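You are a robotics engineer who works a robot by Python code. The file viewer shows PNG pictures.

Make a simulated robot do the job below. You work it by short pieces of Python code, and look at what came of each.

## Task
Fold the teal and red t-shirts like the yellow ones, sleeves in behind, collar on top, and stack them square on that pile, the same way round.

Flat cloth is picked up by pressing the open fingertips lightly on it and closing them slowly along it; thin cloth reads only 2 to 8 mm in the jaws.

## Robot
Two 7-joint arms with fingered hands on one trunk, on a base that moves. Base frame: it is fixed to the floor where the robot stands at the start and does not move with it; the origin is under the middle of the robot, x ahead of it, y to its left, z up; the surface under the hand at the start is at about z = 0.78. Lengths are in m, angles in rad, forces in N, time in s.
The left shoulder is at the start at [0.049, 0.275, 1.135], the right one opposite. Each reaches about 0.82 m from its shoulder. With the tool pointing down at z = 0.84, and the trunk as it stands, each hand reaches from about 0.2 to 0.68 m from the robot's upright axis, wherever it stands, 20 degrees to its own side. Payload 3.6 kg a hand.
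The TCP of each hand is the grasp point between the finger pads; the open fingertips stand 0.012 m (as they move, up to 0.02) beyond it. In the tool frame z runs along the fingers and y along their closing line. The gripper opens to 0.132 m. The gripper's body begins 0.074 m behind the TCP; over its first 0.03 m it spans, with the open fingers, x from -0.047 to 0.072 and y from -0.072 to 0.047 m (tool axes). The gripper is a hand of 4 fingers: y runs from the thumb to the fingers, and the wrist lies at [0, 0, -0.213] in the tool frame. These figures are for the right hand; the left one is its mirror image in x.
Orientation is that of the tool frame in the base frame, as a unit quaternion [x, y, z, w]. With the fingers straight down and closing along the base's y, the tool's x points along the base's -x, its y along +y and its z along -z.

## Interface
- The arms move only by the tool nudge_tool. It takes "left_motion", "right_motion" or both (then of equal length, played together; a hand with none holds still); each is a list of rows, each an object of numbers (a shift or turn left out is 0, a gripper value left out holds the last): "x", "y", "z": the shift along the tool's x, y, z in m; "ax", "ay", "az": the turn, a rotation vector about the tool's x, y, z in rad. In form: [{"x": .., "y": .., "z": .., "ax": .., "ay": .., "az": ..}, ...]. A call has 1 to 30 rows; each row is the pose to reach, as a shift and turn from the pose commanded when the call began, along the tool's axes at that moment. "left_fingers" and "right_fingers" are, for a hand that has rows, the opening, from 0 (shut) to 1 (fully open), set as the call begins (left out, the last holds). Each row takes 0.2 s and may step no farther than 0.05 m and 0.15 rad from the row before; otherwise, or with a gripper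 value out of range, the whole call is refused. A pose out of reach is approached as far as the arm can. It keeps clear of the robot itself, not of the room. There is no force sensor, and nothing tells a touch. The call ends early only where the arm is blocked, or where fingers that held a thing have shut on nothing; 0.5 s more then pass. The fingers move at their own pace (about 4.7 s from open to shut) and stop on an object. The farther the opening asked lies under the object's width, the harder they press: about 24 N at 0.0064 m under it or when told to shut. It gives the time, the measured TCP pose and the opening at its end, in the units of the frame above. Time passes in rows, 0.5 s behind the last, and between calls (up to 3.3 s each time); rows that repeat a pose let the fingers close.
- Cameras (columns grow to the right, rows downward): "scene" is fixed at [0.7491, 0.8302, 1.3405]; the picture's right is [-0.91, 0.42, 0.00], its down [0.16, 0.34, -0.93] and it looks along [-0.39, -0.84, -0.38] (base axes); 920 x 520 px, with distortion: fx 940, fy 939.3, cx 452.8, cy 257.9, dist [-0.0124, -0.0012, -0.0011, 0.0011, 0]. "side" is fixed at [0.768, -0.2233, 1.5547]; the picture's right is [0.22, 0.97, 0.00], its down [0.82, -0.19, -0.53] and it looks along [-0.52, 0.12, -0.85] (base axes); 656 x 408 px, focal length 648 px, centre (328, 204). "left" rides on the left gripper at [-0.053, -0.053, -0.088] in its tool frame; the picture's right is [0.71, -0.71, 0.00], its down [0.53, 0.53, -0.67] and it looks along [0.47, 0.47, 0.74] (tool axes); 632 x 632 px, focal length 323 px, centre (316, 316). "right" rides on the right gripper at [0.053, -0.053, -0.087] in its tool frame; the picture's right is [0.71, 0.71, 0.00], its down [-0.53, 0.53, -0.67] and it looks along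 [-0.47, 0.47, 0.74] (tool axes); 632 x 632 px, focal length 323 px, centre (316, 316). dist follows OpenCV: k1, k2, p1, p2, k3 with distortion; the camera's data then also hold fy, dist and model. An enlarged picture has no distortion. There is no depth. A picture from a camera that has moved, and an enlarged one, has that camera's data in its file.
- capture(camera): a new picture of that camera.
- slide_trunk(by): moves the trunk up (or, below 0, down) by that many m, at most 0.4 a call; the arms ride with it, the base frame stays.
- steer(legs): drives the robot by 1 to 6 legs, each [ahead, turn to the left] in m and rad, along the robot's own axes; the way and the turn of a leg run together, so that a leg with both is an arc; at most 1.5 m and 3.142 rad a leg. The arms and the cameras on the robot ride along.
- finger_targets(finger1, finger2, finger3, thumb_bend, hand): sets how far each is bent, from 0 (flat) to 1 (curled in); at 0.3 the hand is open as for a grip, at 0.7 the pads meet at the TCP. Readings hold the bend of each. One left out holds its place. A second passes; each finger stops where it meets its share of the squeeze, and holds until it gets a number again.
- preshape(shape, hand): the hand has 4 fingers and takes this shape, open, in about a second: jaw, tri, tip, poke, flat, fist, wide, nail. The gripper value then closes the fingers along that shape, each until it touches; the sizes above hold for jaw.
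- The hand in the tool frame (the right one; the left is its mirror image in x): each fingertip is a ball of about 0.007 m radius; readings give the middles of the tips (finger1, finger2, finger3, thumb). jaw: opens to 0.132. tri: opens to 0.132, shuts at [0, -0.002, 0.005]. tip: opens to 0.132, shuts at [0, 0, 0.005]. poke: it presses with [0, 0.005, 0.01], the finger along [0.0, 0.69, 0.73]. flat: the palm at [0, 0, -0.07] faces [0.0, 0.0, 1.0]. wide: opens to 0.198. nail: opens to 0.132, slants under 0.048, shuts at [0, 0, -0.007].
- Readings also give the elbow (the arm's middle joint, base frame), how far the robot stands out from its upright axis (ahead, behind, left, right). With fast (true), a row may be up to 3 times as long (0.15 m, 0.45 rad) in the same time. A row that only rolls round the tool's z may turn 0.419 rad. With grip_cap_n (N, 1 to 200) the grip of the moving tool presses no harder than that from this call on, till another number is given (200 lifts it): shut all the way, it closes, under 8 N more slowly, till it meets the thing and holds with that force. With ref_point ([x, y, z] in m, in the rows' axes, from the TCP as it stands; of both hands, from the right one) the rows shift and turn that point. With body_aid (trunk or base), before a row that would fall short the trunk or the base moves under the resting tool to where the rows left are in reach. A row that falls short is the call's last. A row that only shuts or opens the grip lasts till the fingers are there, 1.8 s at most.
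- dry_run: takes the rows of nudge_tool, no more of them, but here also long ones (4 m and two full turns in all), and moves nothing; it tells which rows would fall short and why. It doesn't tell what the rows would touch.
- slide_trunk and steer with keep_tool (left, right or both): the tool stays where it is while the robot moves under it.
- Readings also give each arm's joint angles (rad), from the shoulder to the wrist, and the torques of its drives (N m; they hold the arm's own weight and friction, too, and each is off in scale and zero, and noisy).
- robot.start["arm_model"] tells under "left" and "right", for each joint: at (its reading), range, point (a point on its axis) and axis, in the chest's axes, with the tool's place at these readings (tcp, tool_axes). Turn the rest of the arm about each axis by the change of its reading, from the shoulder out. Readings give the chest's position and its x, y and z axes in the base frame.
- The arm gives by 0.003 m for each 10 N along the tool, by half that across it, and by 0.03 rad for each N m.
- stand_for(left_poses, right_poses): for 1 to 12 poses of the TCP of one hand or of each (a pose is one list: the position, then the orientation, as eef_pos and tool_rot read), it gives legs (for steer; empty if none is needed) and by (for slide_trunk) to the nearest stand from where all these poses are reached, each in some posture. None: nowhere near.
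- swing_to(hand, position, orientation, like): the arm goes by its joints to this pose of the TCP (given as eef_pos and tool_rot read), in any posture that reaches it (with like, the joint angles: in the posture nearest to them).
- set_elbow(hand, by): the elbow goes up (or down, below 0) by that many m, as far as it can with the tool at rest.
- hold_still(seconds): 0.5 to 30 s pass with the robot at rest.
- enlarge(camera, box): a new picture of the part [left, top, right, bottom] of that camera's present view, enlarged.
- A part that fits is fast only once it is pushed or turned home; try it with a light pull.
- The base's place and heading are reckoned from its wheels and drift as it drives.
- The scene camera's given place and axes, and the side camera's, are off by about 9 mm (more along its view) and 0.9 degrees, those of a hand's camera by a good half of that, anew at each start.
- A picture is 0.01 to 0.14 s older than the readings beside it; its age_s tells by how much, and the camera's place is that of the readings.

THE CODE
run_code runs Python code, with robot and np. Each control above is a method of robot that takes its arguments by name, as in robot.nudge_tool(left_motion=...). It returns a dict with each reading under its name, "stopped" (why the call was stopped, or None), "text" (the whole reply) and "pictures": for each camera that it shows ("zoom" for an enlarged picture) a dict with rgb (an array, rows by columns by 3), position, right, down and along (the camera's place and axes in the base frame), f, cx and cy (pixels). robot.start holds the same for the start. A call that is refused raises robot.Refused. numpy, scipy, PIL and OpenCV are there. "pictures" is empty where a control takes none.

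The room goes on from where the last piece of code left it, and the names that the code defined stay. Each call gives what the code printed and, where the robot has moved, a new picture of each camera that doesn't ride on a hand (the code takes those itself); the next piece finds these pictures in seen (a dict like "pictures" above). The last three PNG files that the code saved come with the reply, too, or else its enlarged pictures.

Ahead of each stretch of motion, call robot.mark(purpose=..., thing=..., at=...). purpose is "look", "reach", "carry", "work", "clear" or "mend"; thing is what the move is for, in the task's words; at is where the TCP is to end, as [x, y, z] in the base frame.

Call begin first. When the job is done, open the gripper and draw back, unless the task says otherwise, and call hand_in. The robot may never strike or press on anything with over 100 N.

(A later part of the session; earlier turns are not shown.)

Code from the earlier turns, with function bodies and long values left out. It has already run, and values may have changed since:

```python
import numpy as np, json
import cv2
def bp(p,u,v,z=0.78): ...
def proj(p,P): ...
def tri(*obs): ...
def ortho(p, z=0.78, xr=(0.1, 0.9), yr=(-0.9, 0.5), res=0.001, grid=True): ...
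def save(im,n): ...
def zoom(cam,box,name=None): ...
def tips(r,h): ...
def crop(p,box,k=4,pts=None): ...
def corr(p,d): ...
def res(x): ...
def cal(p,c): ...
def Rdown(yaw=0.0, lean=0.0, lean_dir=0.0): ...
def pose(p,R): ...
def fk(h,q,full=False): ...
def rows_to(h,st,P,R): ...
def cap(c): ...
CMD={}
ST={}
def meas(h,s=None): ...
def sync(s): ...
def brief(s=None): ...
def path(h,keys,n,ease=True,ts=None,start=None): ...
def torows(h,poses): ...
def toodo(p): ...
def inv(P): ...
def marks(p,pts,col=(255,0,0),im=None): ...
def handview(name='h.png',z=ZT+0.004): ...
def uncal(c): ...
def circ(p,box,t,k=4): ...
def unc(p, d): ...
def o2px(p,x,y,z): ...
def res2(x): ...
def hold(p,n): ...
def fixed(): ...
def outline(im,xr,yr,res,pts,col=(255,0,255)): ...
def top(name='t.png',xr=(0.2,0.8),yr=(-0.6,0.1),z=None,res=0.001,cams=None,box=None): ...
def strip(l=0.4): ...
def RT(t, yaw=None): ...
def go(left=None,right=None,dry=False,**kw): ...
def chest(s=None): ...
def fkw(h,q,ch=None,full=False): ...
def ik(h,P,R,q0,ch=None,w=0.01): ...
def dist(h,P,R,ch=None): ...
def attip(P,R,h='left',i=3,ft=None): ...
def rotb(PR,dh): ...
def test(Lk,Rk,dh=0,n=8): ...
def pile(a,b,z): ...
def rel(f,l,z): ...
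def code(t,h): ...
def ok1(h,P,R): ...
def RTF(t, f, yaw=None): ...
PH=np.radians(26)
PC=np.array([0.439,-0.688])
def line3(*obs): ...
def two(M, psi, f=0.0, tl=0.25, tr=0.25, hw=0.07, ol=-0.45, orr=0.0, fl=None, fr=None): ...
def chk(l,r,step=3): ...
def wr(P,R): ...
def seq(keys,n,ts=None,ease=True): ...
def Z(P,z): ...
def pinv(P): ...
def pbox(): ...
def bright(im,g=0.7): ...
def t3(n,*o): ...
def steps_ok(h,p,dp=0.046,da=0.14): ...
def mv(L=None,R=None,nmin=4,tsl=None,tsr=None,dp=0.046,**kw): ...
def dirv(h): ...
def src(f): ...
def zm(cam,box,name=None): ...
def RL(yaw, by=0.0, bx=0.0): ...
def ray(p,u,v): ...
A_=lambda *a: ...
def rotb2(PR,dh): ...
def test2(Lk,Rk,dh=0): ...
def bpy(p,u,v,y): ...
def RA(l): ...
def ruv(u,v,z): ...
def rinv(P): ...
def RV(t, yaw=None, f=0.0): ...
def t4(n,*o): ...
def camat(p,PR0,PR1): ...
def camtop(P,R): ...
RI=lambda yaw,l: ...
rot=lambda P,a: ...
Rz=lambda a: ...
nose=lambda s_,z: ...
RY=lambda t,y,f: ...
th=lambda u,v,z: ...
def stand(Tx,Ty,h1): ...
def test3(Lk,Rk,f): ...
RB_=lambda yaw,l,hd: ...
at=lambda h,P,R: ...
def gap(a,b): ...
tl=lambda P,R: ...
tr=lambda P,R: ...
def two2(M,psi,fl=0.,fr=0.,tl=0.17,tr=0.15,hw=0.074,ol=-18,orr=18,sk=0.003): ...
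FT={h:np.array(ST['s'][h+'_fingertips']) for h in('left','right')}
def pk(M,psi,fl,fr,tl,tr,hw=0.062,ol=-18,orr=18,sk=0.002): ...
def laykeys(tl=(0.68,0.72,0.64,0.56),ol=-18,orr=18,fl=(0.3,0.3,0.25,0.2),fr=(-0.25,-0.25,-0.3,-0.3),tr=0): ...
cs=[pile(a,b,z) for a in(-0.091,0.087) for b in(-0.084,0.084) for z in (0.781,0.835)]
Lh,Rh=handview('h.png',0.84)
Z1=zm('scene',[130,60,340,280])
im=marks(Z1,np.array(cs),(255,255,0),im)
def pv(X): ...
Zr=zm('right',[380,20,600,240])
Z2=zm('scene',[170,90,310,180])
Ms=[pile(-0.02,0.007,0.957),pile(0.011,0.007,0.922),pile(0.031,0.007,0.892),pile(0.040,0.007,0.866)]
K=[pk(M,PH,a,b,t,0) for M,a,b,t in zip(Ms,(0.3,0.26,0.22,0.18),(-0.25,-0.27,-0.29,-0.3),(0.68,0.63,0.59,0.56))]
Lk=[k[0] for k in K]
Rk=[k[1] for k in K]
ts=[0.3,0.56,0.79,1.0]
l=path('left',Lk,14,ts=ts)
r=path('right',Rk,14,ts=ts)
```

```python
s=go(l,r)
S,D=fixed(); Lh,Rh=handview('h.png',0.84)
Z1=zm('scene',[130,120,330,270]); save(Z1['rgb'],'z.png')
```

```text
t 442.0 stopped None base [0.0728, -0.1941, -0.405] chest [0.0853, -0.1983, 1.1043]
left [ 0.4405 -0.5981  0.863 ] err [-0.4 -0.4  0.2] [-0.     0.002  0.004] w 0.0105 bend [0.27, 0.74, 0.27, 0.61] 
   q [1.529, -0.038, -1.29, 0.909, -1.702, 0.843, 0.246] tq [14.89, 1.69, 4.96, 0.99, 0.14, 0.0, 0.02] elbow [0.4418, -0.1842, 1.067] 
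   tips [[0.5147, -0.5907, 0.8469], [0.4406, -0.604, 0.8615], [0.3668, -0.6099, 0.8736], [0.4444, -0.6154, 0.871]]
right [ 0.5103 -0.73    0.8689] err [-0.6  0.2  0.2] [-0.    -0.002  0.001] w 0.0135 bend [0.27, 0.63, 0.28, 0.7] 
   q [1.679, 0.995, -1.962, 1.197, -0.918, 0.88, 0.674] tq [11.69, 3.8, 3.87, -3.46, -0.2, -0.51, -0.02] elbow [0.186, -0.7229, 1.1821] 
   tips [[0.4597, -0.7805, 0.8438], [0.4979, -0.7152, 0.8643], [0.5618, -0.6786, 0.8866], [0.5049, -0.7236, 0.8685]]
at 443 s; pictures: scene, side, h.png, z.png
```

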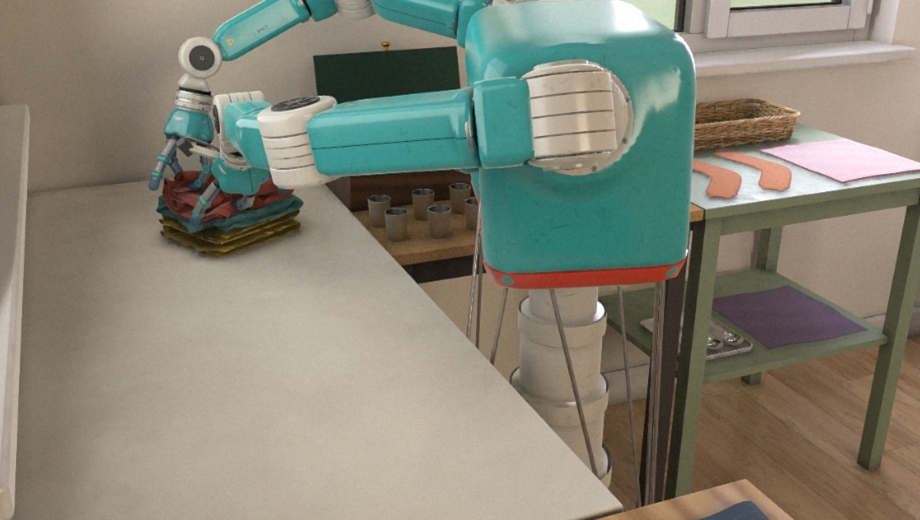

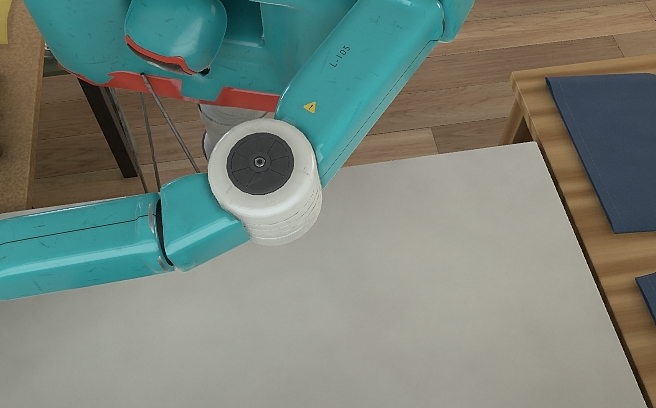

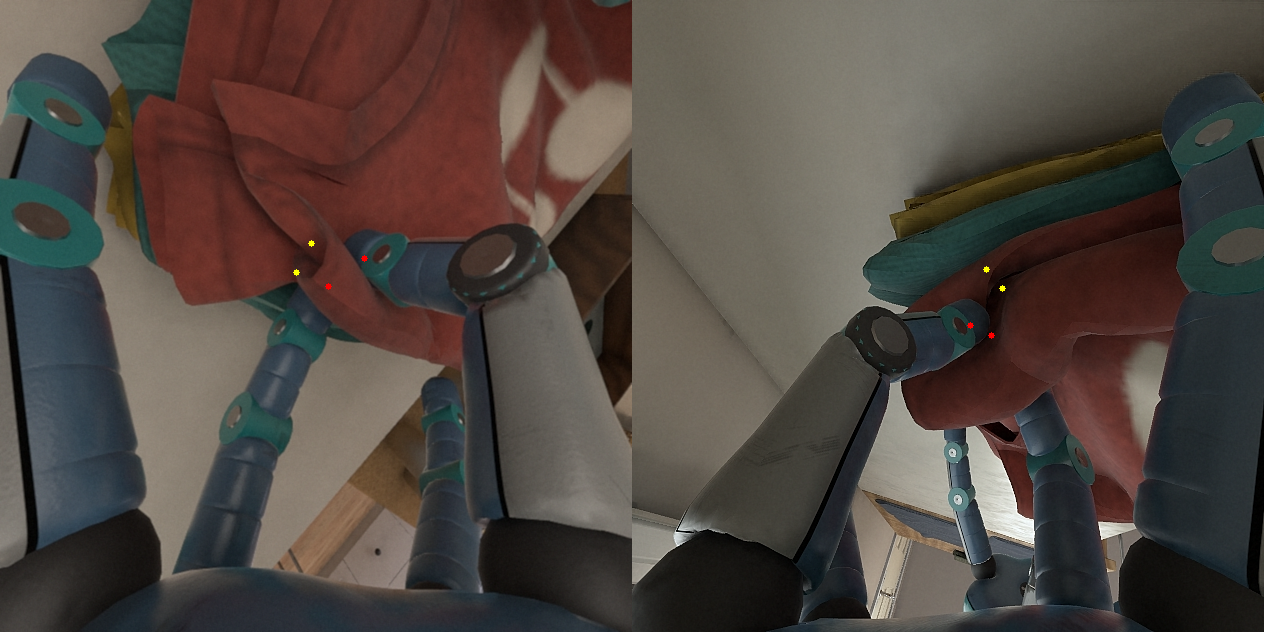

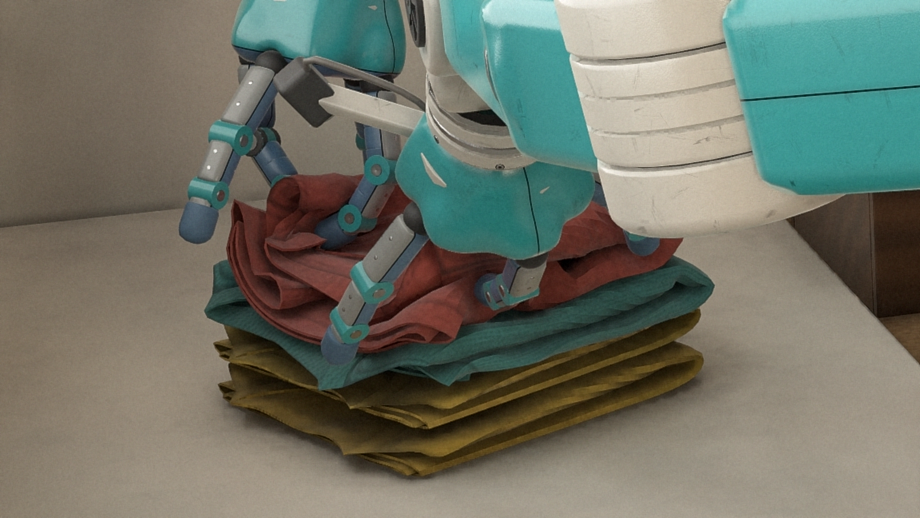

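```python
bv=A_(-np.sin(PH),np.cos(PH),0); av=A_(np.cos(PH),np.sin(PH),0)
PL,RL=CMD['left']; PR_,RR_=CMD['right']
robot.mark(purpose='clear',thing='folded red t-shirt',at=[float(x) for x in PL+0.01*bv])
l=path('left',[(PL+0.009*bv+A_(0,0,0.001),RL)],7); r=path('right',[(PR_-0.009*bv+A_(0,0,-0.002),RR_)],7)
s=go(l,r,lf=0.32,rf=0.32)
S,D=fixed(); Lh,Rh=handview('h.png',0.84)
Z1=zm('scene',[130,120,330,270]); save(Z1['rgb'],'z.png')
for h in ('left','right'): print(h,[pinv(t).tolist() for t in tips(ST['s'],h)])
```

```text
t 445.6 stopped None base [0.0728, -0.1941, -0.405] chest [0.0851, -0.1984, 1.1042]
left [ 0.4377 -0.5896  0.864 ] err [0.7 0.1 0.2] [-0.  0.  0.] w 0.0432 bend [0.06, 0.57, 0.06, 0.57] 
   q [1.524, 0.002, -1.306, 0.991, -1.728, 0.843, 0.302] tq [15.05, 1.81, 5.51, 0.33, -0.07, -0.31, 0.03] elbow [0.4511, -0.175, 1.068] 
   tips [[0.5316, -0.5718, 0.8543], [0.4311, -0.5705, 0.844], [0.3458, -0.5974, 0.8867], [0.443, -0.6149, 0.8748]]
right [ 0.5144 -0.7383  0.8671] err [-0.4 -0.1  0.4] [ 0.003 -0.003 -0.001] w 0.0428 bend [0.06, 0.57, 0.08, 0.57] 
   q [1.658, 0.979, -1.946, 1.14, -0.902, 0.901, 0.635] tq [11.31, 3.24, 4.13, -3.39, 0.06, -0.19, -0.1] elbow [0.1899, -0.7209, 1.176] 
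   tips [[0.4459, -0.8044, 0.8491], [0.4975, -0.7179, 0.859], [0.577, -0.6761, 0.8995], [0.5351, -0.7572, 0.865]]
left [[0.1342, 0.0639, 0.8543], [0.0444, 0.1091, 0.844], [-0.044, 0.1223, 0.8867], [0.0357, 0.0639, 0.8748]]
right [[-0.0448, -0.1077, 0.8491], [0.0394, -0.0525, 0.859], [0.1292, -0.0498, 0.8995], [0.056, -0.1043, 0.865]]
at 446 s; pictures: scene, side, h.png, z.png
```

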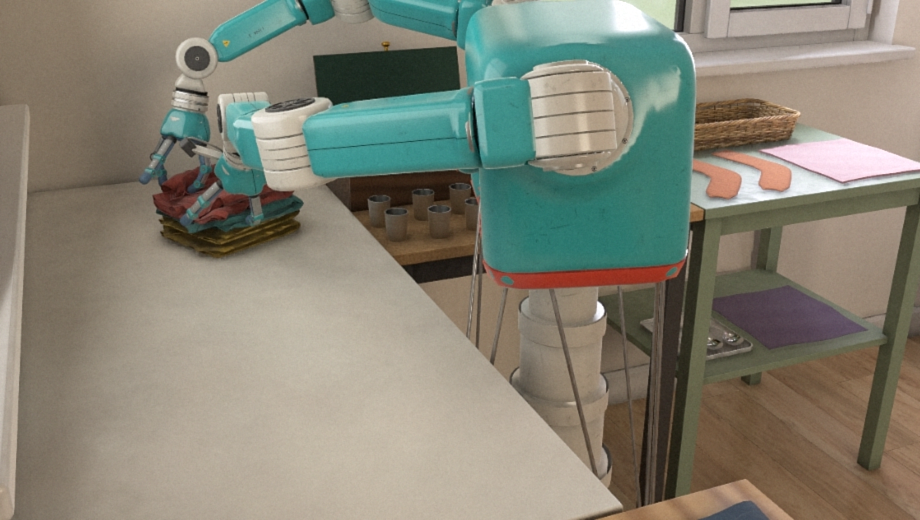

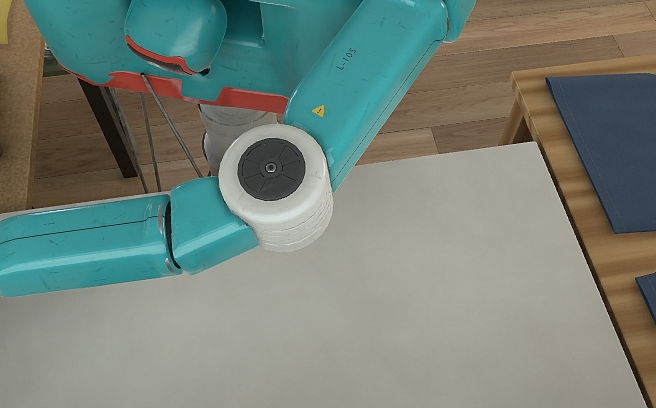

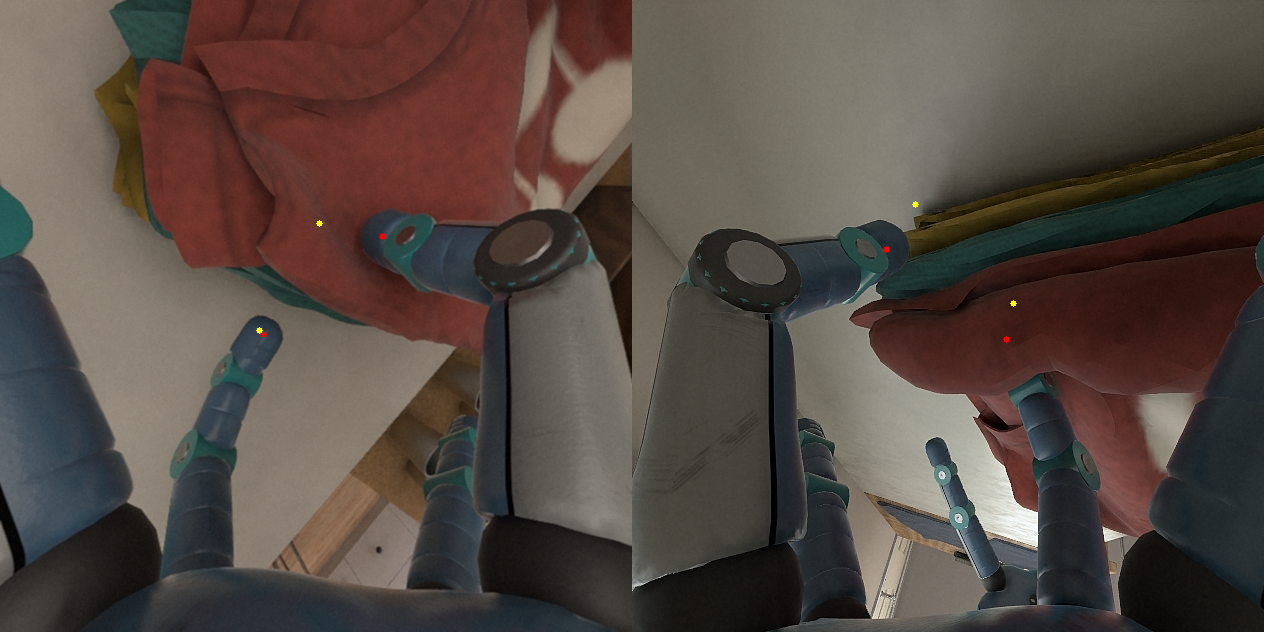

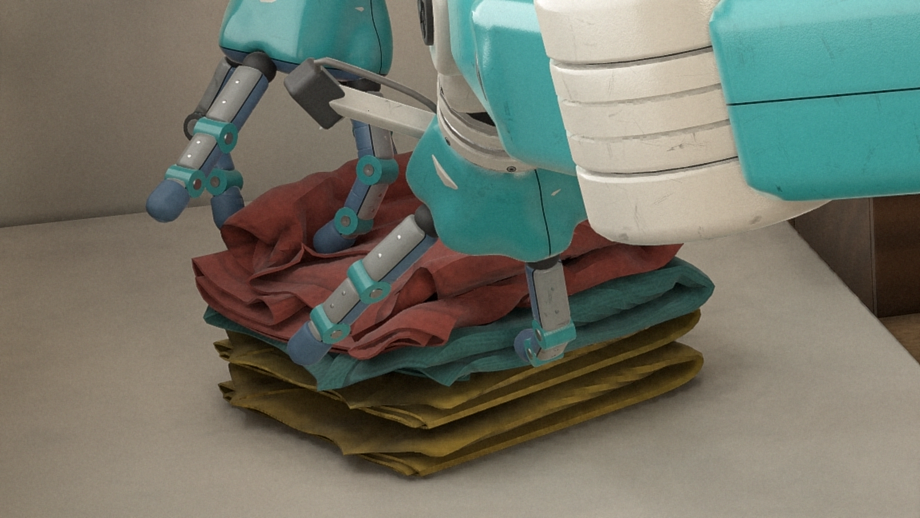

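```python
Z2=zm('scene',[145,155,245,225]); save(Z2['rgb'],'z.png')
Zr=zm('right',[190,170,632,612]); save(bright(Zr['rgb']) if True else Zr['rgb'],'zr.png')
for n_,a,b in [('ridge front end',(Rh,238,335),(Z1,224,240)),('red low corner',(Rh,218,320),(Z1,192,260)),('teal corner',(Rh,245,292),(Z1,215,268))]:
    X,r_=tri(a,b); print(n_,pinv(X),r_)
```

```text
ridge front end [ 0.0891 -0.0674  0.863 ] [0.0036, 0.0036]
red low corner [ 0.1038 -0.0713  0.8556] [0.0025, 0.0025]
teal corner [ 0.0889 -0.0762  0.8464] [0.0025, 0.0025]
at 446 s; pictures: z.png, zr.png
```

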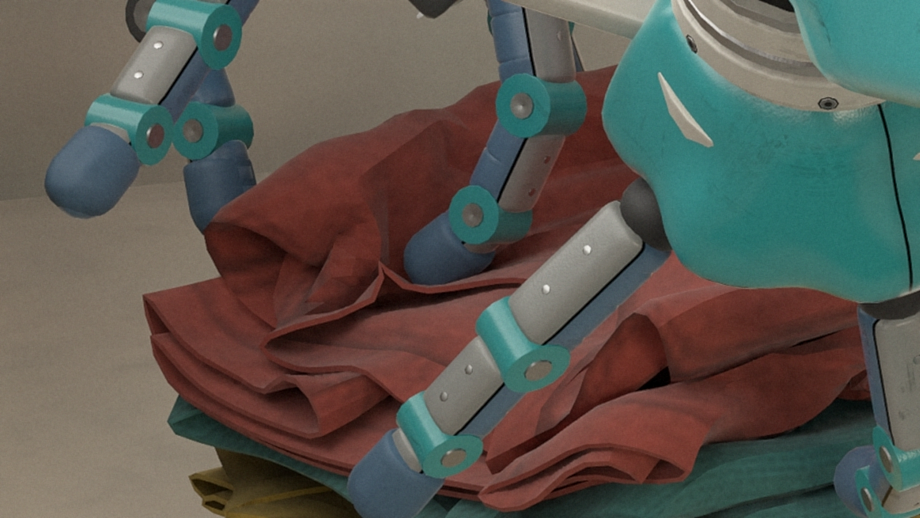

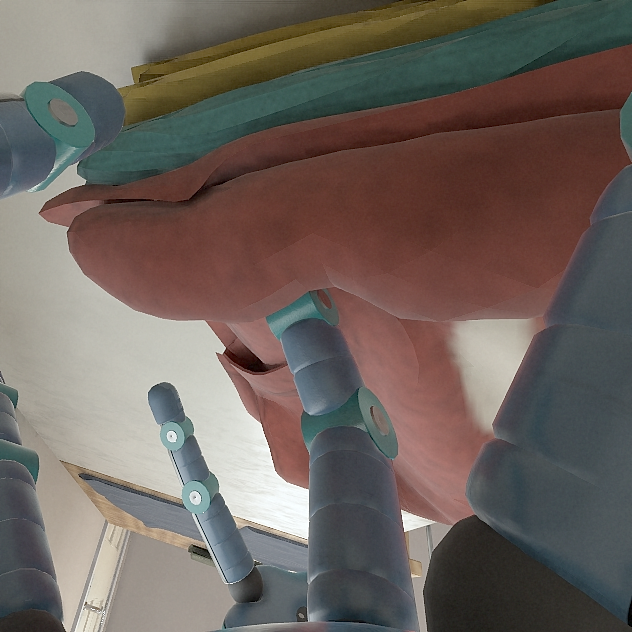

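```python
PL,RL=CMD['left']; PR_,RR_=CMD['right']; U=A_(0,0,1)
robot.mark(purpose='work',thing='right side edge of the red t-shirt',at=[float(x) for x in PR_-0.045*bv+0.03*U])
dl=[(0,-0.006),(0,-0.011),(0,-0.012),(0,-0.012),(0,-0.012),(0,-0.012),(0,-0.012),(0,-0.012),(0,-0.008),(0.003,0.008),(0.008,0.035),(0.012,0.06),(0.014,0.07)]
dr=[(0,0.001),(0.001,0.003),(0.005,0.005),(0.011,0.006),(0.018,0.007),(0.025,0.008),(0.032,0.010),(0.039,0.014),(0.045,0.024),(0.049,0.042),(0.051,0.065),(0.052,0.085),(0.052,0.092)]
l=[(PL+b*bv+z*U,RL) for b,z in dl]; r=[(PR_-b*bv+z*U,RR_) for b,z in dr]
s=go(l,r)
S,D=fixed(); Lh,Rh=handview('h.png',0.86)
Z1=zm('scene',[130,120,330,270]); save(Z1['rgb'],'z.png')
```

```text
t 449.4 stopped None base [0.0728, -0.1941, -0.405] chest [0.0852, -0.1984, 1.1042]
left [ 0.4306 -0.5773  0.9344] err [-0.2 -0.2  0.6] [0. 0. 0.] w 0.0432 bend [0.06, 0.57, 0.06, 0.57] 
   q [1.625, 0.101, -1.25, 1.155, -1.698, 0.941, 0.405] tq [15.28, 3.62, 5.95, 0.06, 0.0, -0.25, 0.04] elbow [0.469, -0.1629, 1.1092] 
   tips [[0.5245, -0.5595, 0.9247], [0.424, -0.5582, 0.9144], [0.3387, -0.5851, 0.957], [0.4359, -0.6026, 0.9452]]
right [ 0.5375 -0.7851  0.9593] err [-0.1 -0.1  0.6] [-0.001 -0.     0.003] w 0.0425 bend [0.06, 0.57, 0.08, 0.57] 
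   q [1.709, 0.892, -1.85, 0.73, -0.834, 1.232, 0.442] tq [12.55, 3.43, 3.4, -2.8, 0.06, -0.36, 0.02] elbow [0.2129, -0.7009, 1.186] 
   tips [[0.4692, -0.8516, 0.9417], [0.5205, -0.7639, 0.9517], [0.5999, -0.7226, 0.9913], [0.5582, -0.8039, 0.9572]]
at 449 s; pictures: scene, side, h.png, z.png
```

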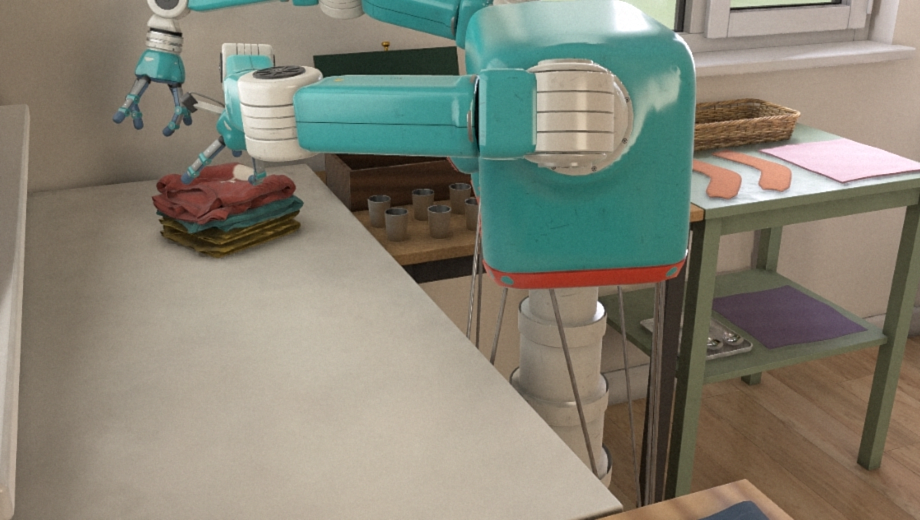

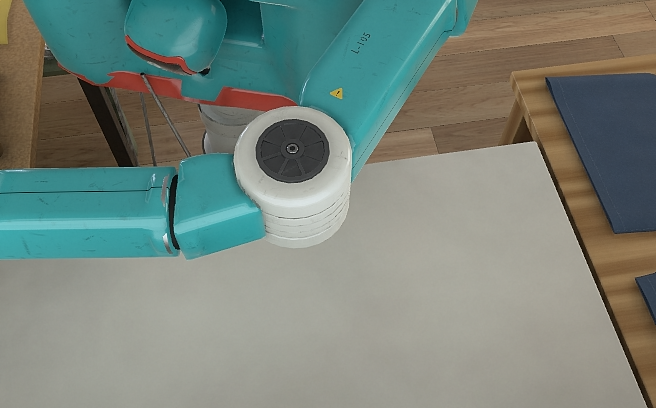

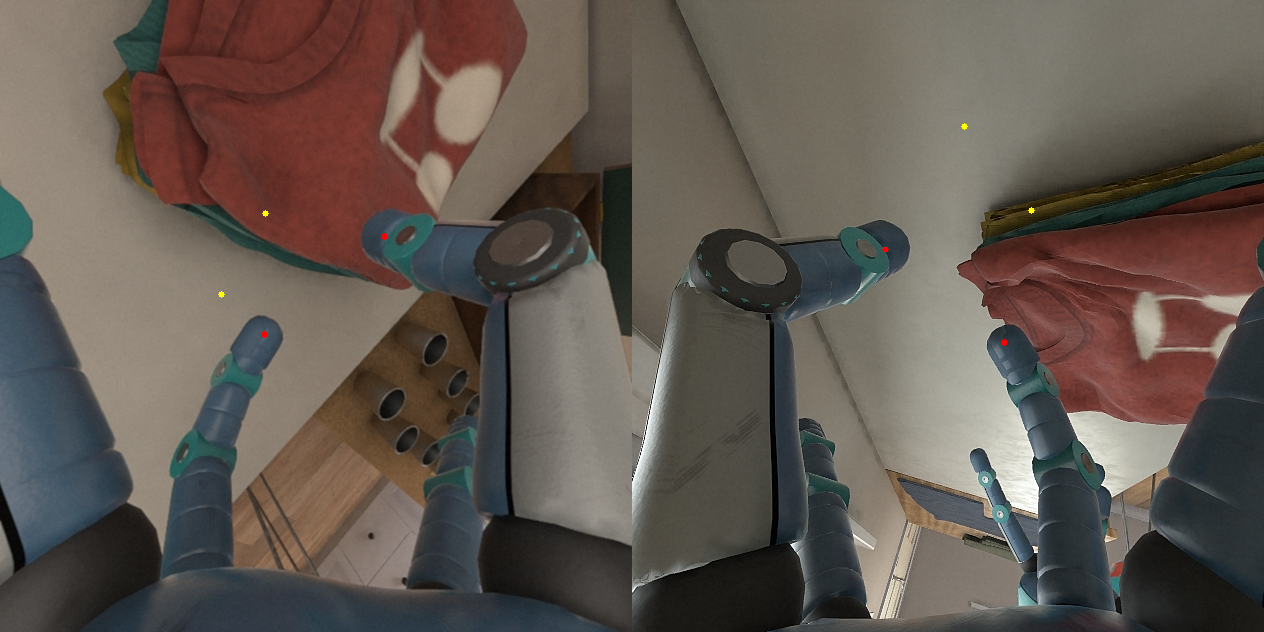

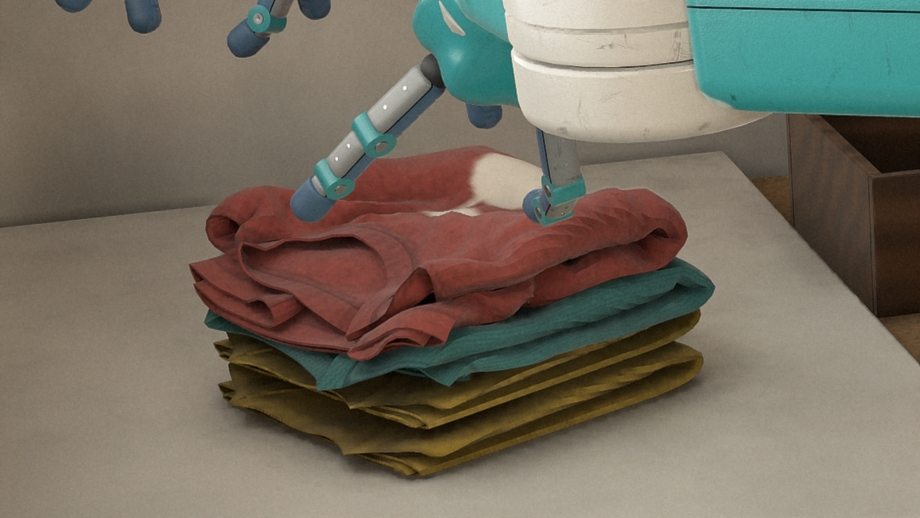

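```python
def ptop(cam,z,half=0.14,res=0.0005):
    n=int(2*half/res); a,b=np.meshgrid(np.linspace(-half,half,n),np.linspace(half,-half,n))
    P=np.c_[PC[0]+a.ravel()*np.cos(PH)-b.ravel()*np.sin(PH),PC[1]+a.ravel()*np.sin(PH)+b.ravel()*np.cos(PH),np.full(n*n,z)]
    uv=np.array(proj(cam,P),np.float32).reshape(n,n,2)
    im=cv2.remap(np.ascontiguousarray(cam['rgb']),uv[...,0],uv[...,1],cv2.INTER_LINEAR)
    f=lambda a,b:(int((a+half)/res),int((half-b)/res))
    cv2.rectangle(im,f(-0.084,0.095),f(0.094,-0.075),(255,255,0),1)
    return im
save(np.hstack([bright(ptop(Lh,0.86)),bright(ptop(Rh,0.86))]),'t.png')
Zr=zm('right',[310,130,632,452]); Zl=zm('left',[90,0,540,450]); save(np.hstack([bright(Zl['rgb']),bright(Zr['rgb'])]),'zr.png')
Z2=zm('scene',[140,150,315,265]); save(bright(Z2['rgb']),'z.png')
```

```text
at 449 s; pictures: t.png, zr.png, z.png
```

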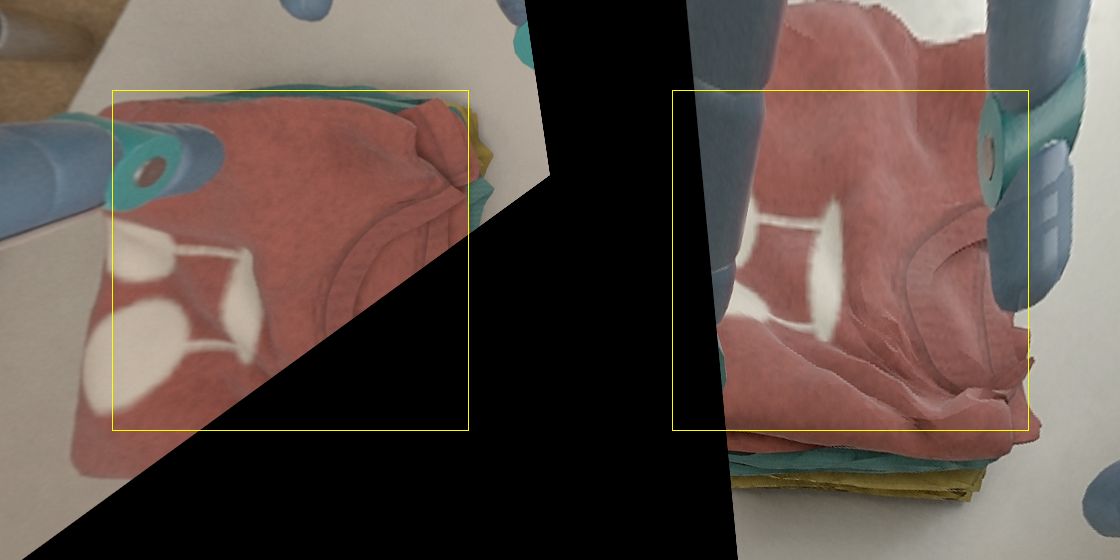

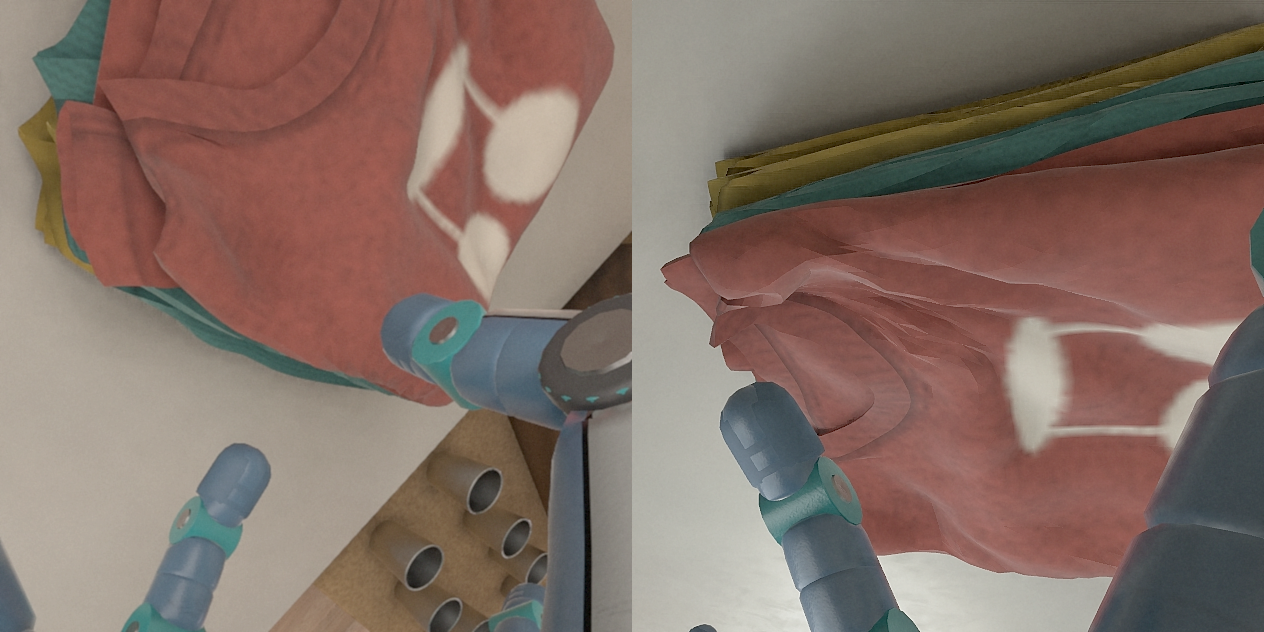

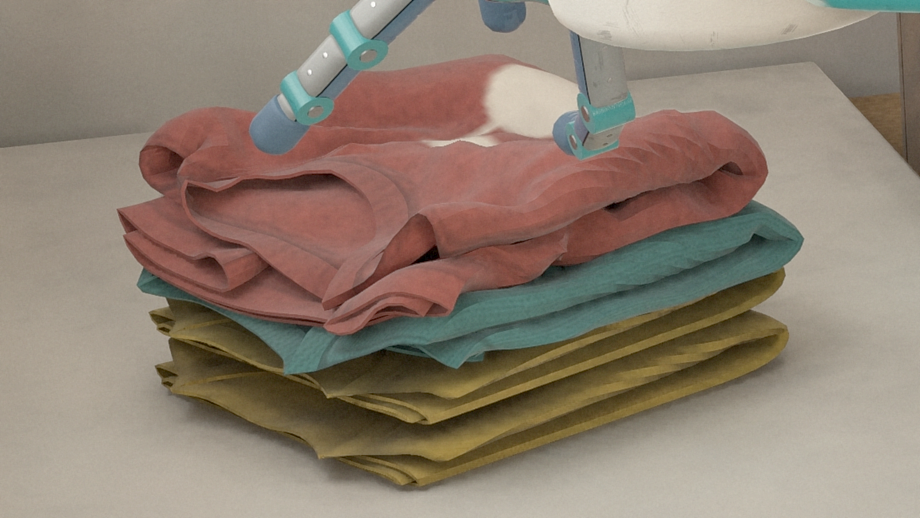

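```python
o=632
for n_,obs in [('leaf right end',[(Zl,463,42),(Zr,1030-o,318)]),('leaf left end',[(Zl,412,198),(Zr,1030-o,450)]),
  ('left stem/cherry',[(Zl,462,236),(Zr,1163-o,430)]),('right stem/cherry',[(Zl,497,120),(Zr,1140-o,332)]),
  ('fold far corner',[(Zl,612,42),(Z2,500,57)]),('collar left tip',[(Zl,100,80),(Z2,324,306)]),
  ('hem left corner',[(Zl,104,286),(Z2,452,310)]),('shoulder left',[(Zl,157,255),(Z2,438,255)]),
  ('fold near corner',[(Zl,450,402),(Z2,766,172)]),
  ('right shoulder',[(Zr,690-o,245),(Z2,140,160)]),('hem right corner',[(Zr,661-o,268),(Z2,118,210)]),('teal right corner',[(Zr,703-o,229),(Z2,143,270)]),
  ('yellow2 right corner',[(Zr,709-o,180),(Z2,150,312)]),('yellow1 right corner',[(Zr,716-o,162),(Z2,155,366)]),
  ('teal collar tip',[(Zl,35,60),(Z2,285,372)]),('collar right tip',[(Zr,722-o,302),(Z2,188,184)])]:
    X,r_=tri(*obs); print(n_,pinv(X),r_)
```

```text
leaf right end [-0.0087 -0.0361  0.8669] [0.0012, 0.0012]
leaf left end [-0.0048  0.0217  0.8742] [0.0027, 0.0027]
left stem/cherry [-0.041   0.0193  0.8701] [0.0016, 0.0016]
right stem/cherry [-0.0356 -0.0253  0.8687] [0.0023, 0.0023]
fold far corner [-0.096  -0.0974  0.8606] [0.0004, 0.0004]
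collar left tip [0.0916 0.0336 0.8361] [0.0003, 0.0003]
hem left corner [0.0776 0.0905 0.8445] [0.0015, 0.0015]
shoulder left [0.069  0.0754 0.8593] [0.0025, 0.0025]
fold near corner [-0.0802  0.0828  0.8596] [0.0067, 0.0067]
right shoulder [ 0.0825 -0.0868  0.8629] [0.001, 0.001]
hem right corner [ 0.1032 -0.073   0.8518] [0.0013, 0.0013]
teal right corner [ 0.0952 -0.0703  0.8269] [0.0006, 0.0006]
yellow2 right corner [ 0.0915 -0.0783  0.8074] [0.0013, 0.0013]
yellow1 right corner [ 0.0941 -0.0751  0.7873] [0.0013, 0.0013]
teal collar tip [0.1088 0.0321 0.8155] [0.0009, 0.0009]
collar right tip [ 0.083  -0.0581  0.8597] [0.0017, 0.0017]
at 449 s; pictures: none, as the robot has not moved
```

```python
def bpb(p,u,v,b):
    o,d=ray(p,u,v); t=(b-(o[:2]-PC)@bv[:2])/(d[:2]@bv[:2]); return pinv(o+t*d)
for uv in [(200,108),(250,110),(350,80),(420,66),(500,55)]: print('far ridge',bpb(Z2,*uv,-0.068))
for uv in [(430,215),(520,200),(600,160),(670,112),(715,112)]: print('near top',bpb(Z2,*uv,0.07))
for n_,uv in [('table',(786,352)),('y1 top',(770,315)),('y2 top',(775,272)),('teal top',(765,205)),('red bottom',(740,212)),('red end',(767,172))]: print(n_,bpb(Z2,*uv,0.09))
print([bpb(Zr,u-o,v,-0.078) for u,v in [(1255,30),(1255,55),(1255,108),(1255,145),(1000,98),(1000,125),(1000,175)]])
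```

```text
far ridge [ 0.0658 -0.068   0.883 ]
far ridge [ 0.0444 -0.068   0.8771]
far ridge [-0.0014 -0.068   0.8783]
far ridge [-0.0343 -0.068   0.8764]
far ridge [-0.0729 -0.068   0.8721]
near top [0.07   0.07   0.8727]
near top [0.0304 0.07   0.8682]
near top [-0.007  0.07   0.874]
near top [-0.0412  0.07    0.8842]
near top [-0.0627  0.07    0.8791]
table [-0.0733  0.09    0.7852]
y1 top [-0.0664  0.09    0.8021]
y2 top [-0.0701  0.09    0.8184]
teal top [-0.067   0.09    0.8458]
red bottom [-0.0547  0.09    0.8462]
red end [-0.069   0.09    0.8583]
[array([-0.0671, -0.078 ,  0.8135]), array([-0.064, -0.078,  0.826]), array([-0.0581, -0.078 ,  0.8498]), array([-0.0544, -0.078 ,  0.8643]), array([-0.0085, -0.078 ,  0.8092]), array([-0.0073, -0.078 ,  0.8255]), array([-0.0054, -0.078 ,  0.8517])]
at 449 s; pictures: none, as the robot has not moved
```

```python
PL,RL=CMD['left']; PR_,RR_=CMD['right']
Lf=(A_(0.46,-0.40,1.04),RB_(12,0.35,100)); Rf=(A_(0.50,-0.76,1.10),RR_)
robot.mark(purpose='clear',thing='pile of folded t-shirts',at=[float(x) for x in Lf[0]])
Lm=(PL+A_(0.002,0.035,0.05),RL); Rm=(PR_+A_(-0.005,0.003,0.06),RR_)
l=path('left',[Lm,Lf],12,ts=[0.35,1]); r=path('right',[Rm,Rf],12,ts=[0.4,1])
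print(steps_ok('left',l,0.046),steps_ok('right',r,0.046)); chk(l,r)
s=go(l,r,lf=1.0,rf=1.0)
S,D=fixed(); Lh,Rh=cap('left'),cap('right'); save(np.hstack([Lh['rgb'],Rh['rgb']]),'h.png')
Z1=zm('scene',[130,140,330,270]); save(Z1['rgb'],'z.png')
save(np.hstack([bright(ptop(Lh,0.865)),bright(ptop(Rh,0.865))]),'t.png')
```

```text
True True
['every row is in reach'] 5
[0.532, 0.511, 0.485, 0.455, 0.441]
[0.583, 0.583, 0.581, 0.57, 0.565]
t 452.6 stopped None base [0.0728, -0.1941, -0.405] chest [0.0851, -0.1983, 1.104]
left [ 0.4595 -0.3996  1.0407] err [-0.5  0.4  0.7] [-0.003  0.002  0.002] w 0.1313 bend [0.06, 0.3, 0.06, 0.31] 
   q [1.787, 0.572, -1.176, 1.698, -1.496, 1.374, 0.581] tq [14.31, 3.17, 6.32, -1.63, -0.2, -0.14, 0.05] elbow [0.5202, -0.05, 1.2039] 
   tips [[0.5526, -0.3767, 1.0471], [0.4452, -0.3352, 1.0116], [0.3665, -0.4165, 1.0497], [0.4742, -0.4682, 1.0605]]
right [ 0.4995 -0.7599  1.1002] err [-0.5  0.1  0.2] [0.001 0.001 0.001] w 0.1305 bend [0.06, 0.3, 0.08, 0.31] 
   q [2.0, 1.045, -1.888, 0.913, -0.834, 1.417, 0.576] tq [11.05, 1.28, 3.95, -3.47, 0.06, -0.26, -0.05] elbow [0.1681, -0.701, 1.267] 
   tips [[0.4311, -0.8262, 1.0825], [0.4511, -0.7055, 1.0896], [0.5621, -0.6976, 1.1323], [0.5508, -0.8126, 1.1022]]
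at 453 s; pictures: scene, side, h.png, z.png, t.png
```

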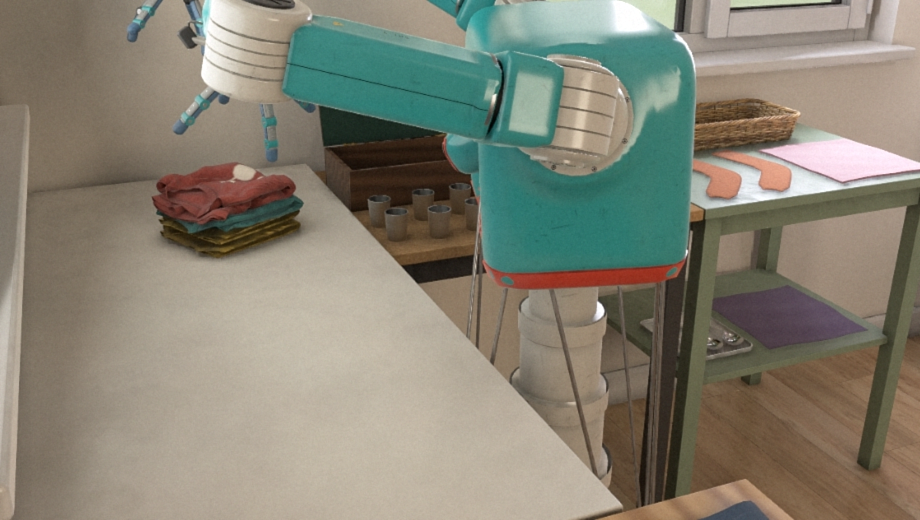

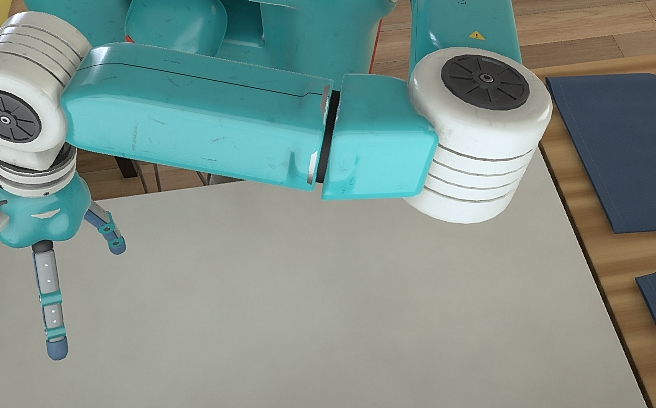

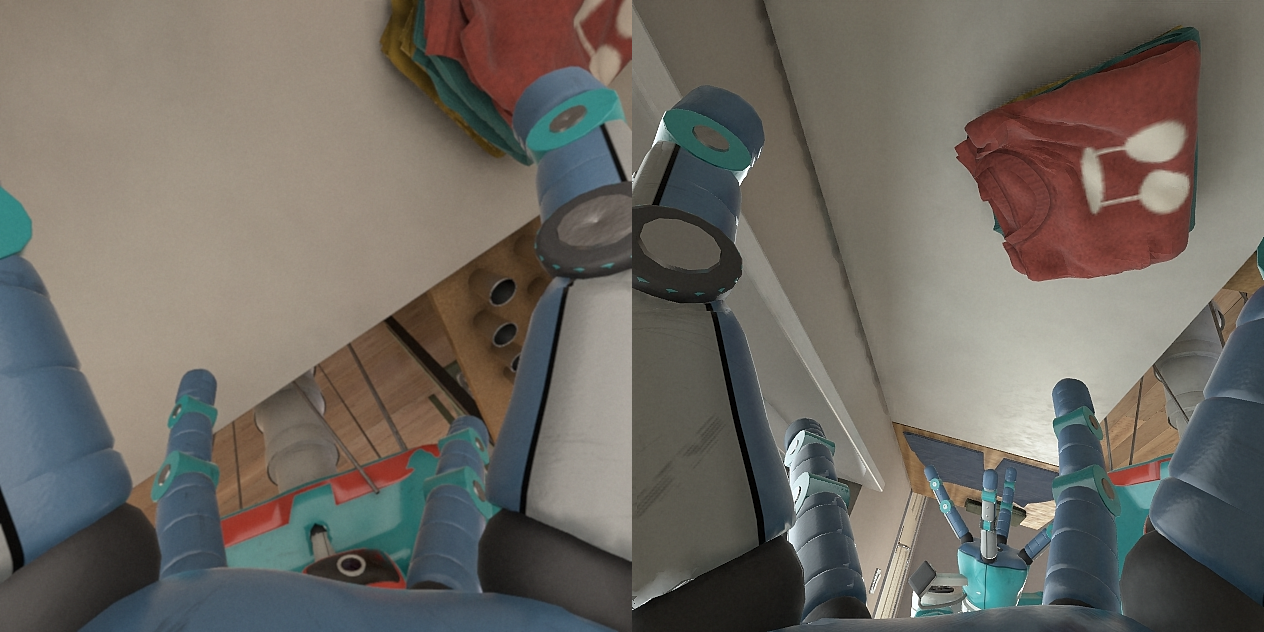

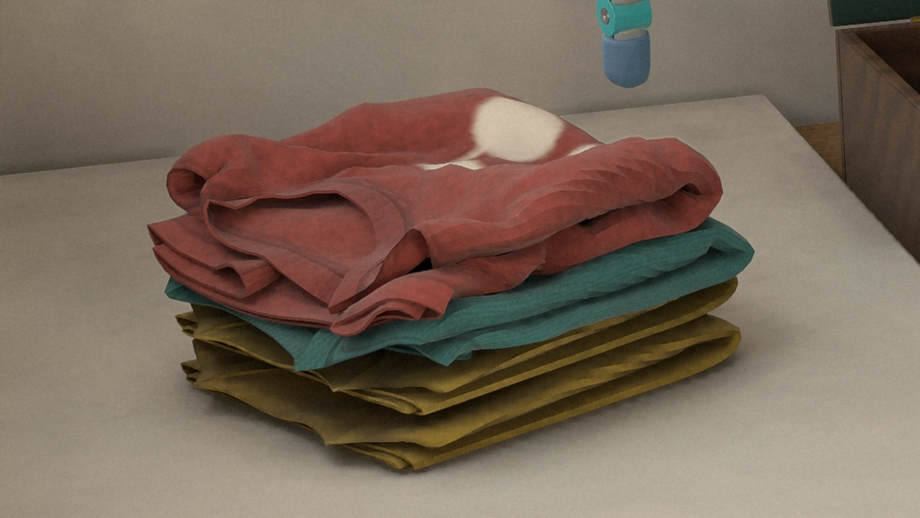

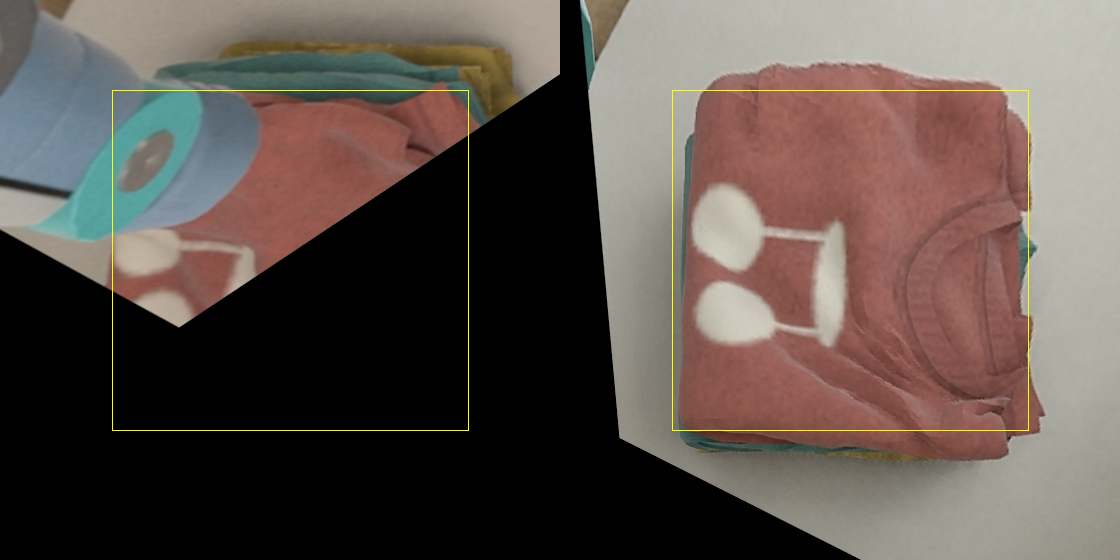

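```python
S0=robot.start['pictures']['scene']['rgb']
save(np.vstack([S0,S['rgb']]),'cmp.png')
```

```text
at 453 s; pictures: cmp.png
```

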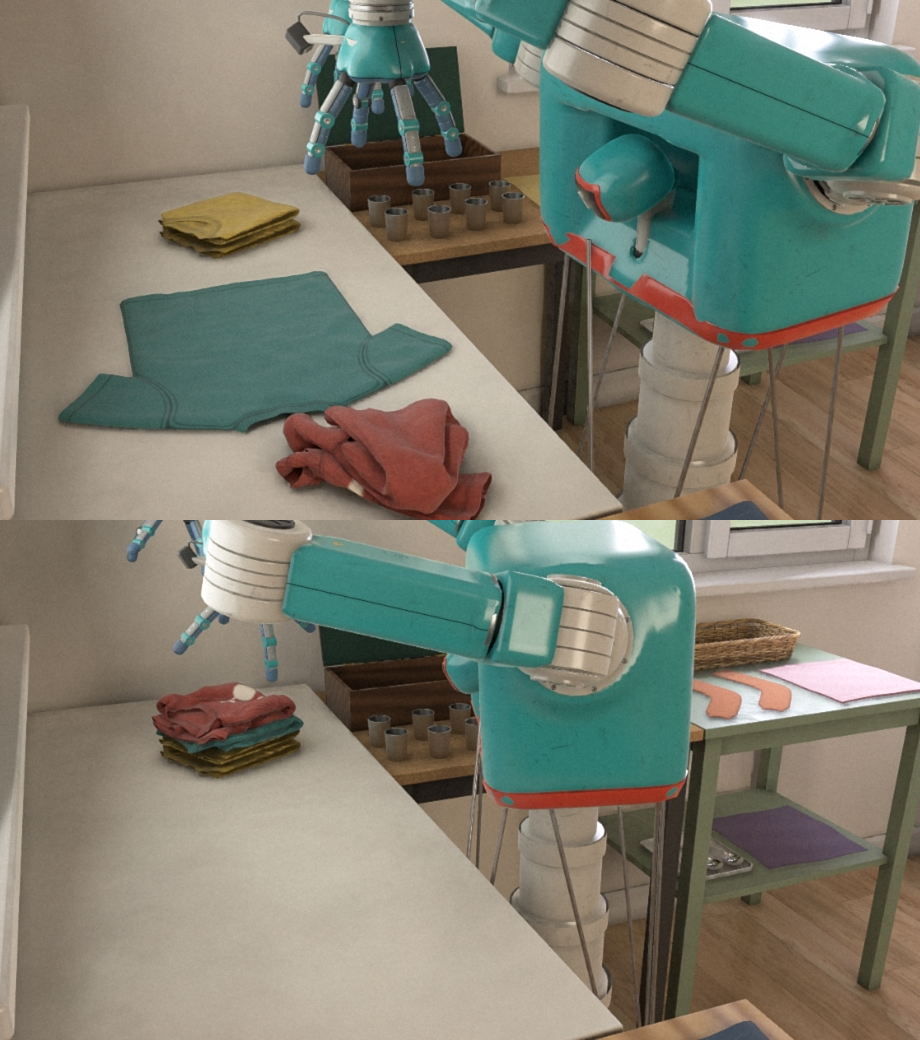

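Request:
hand_in()

```text
Handed in.
```

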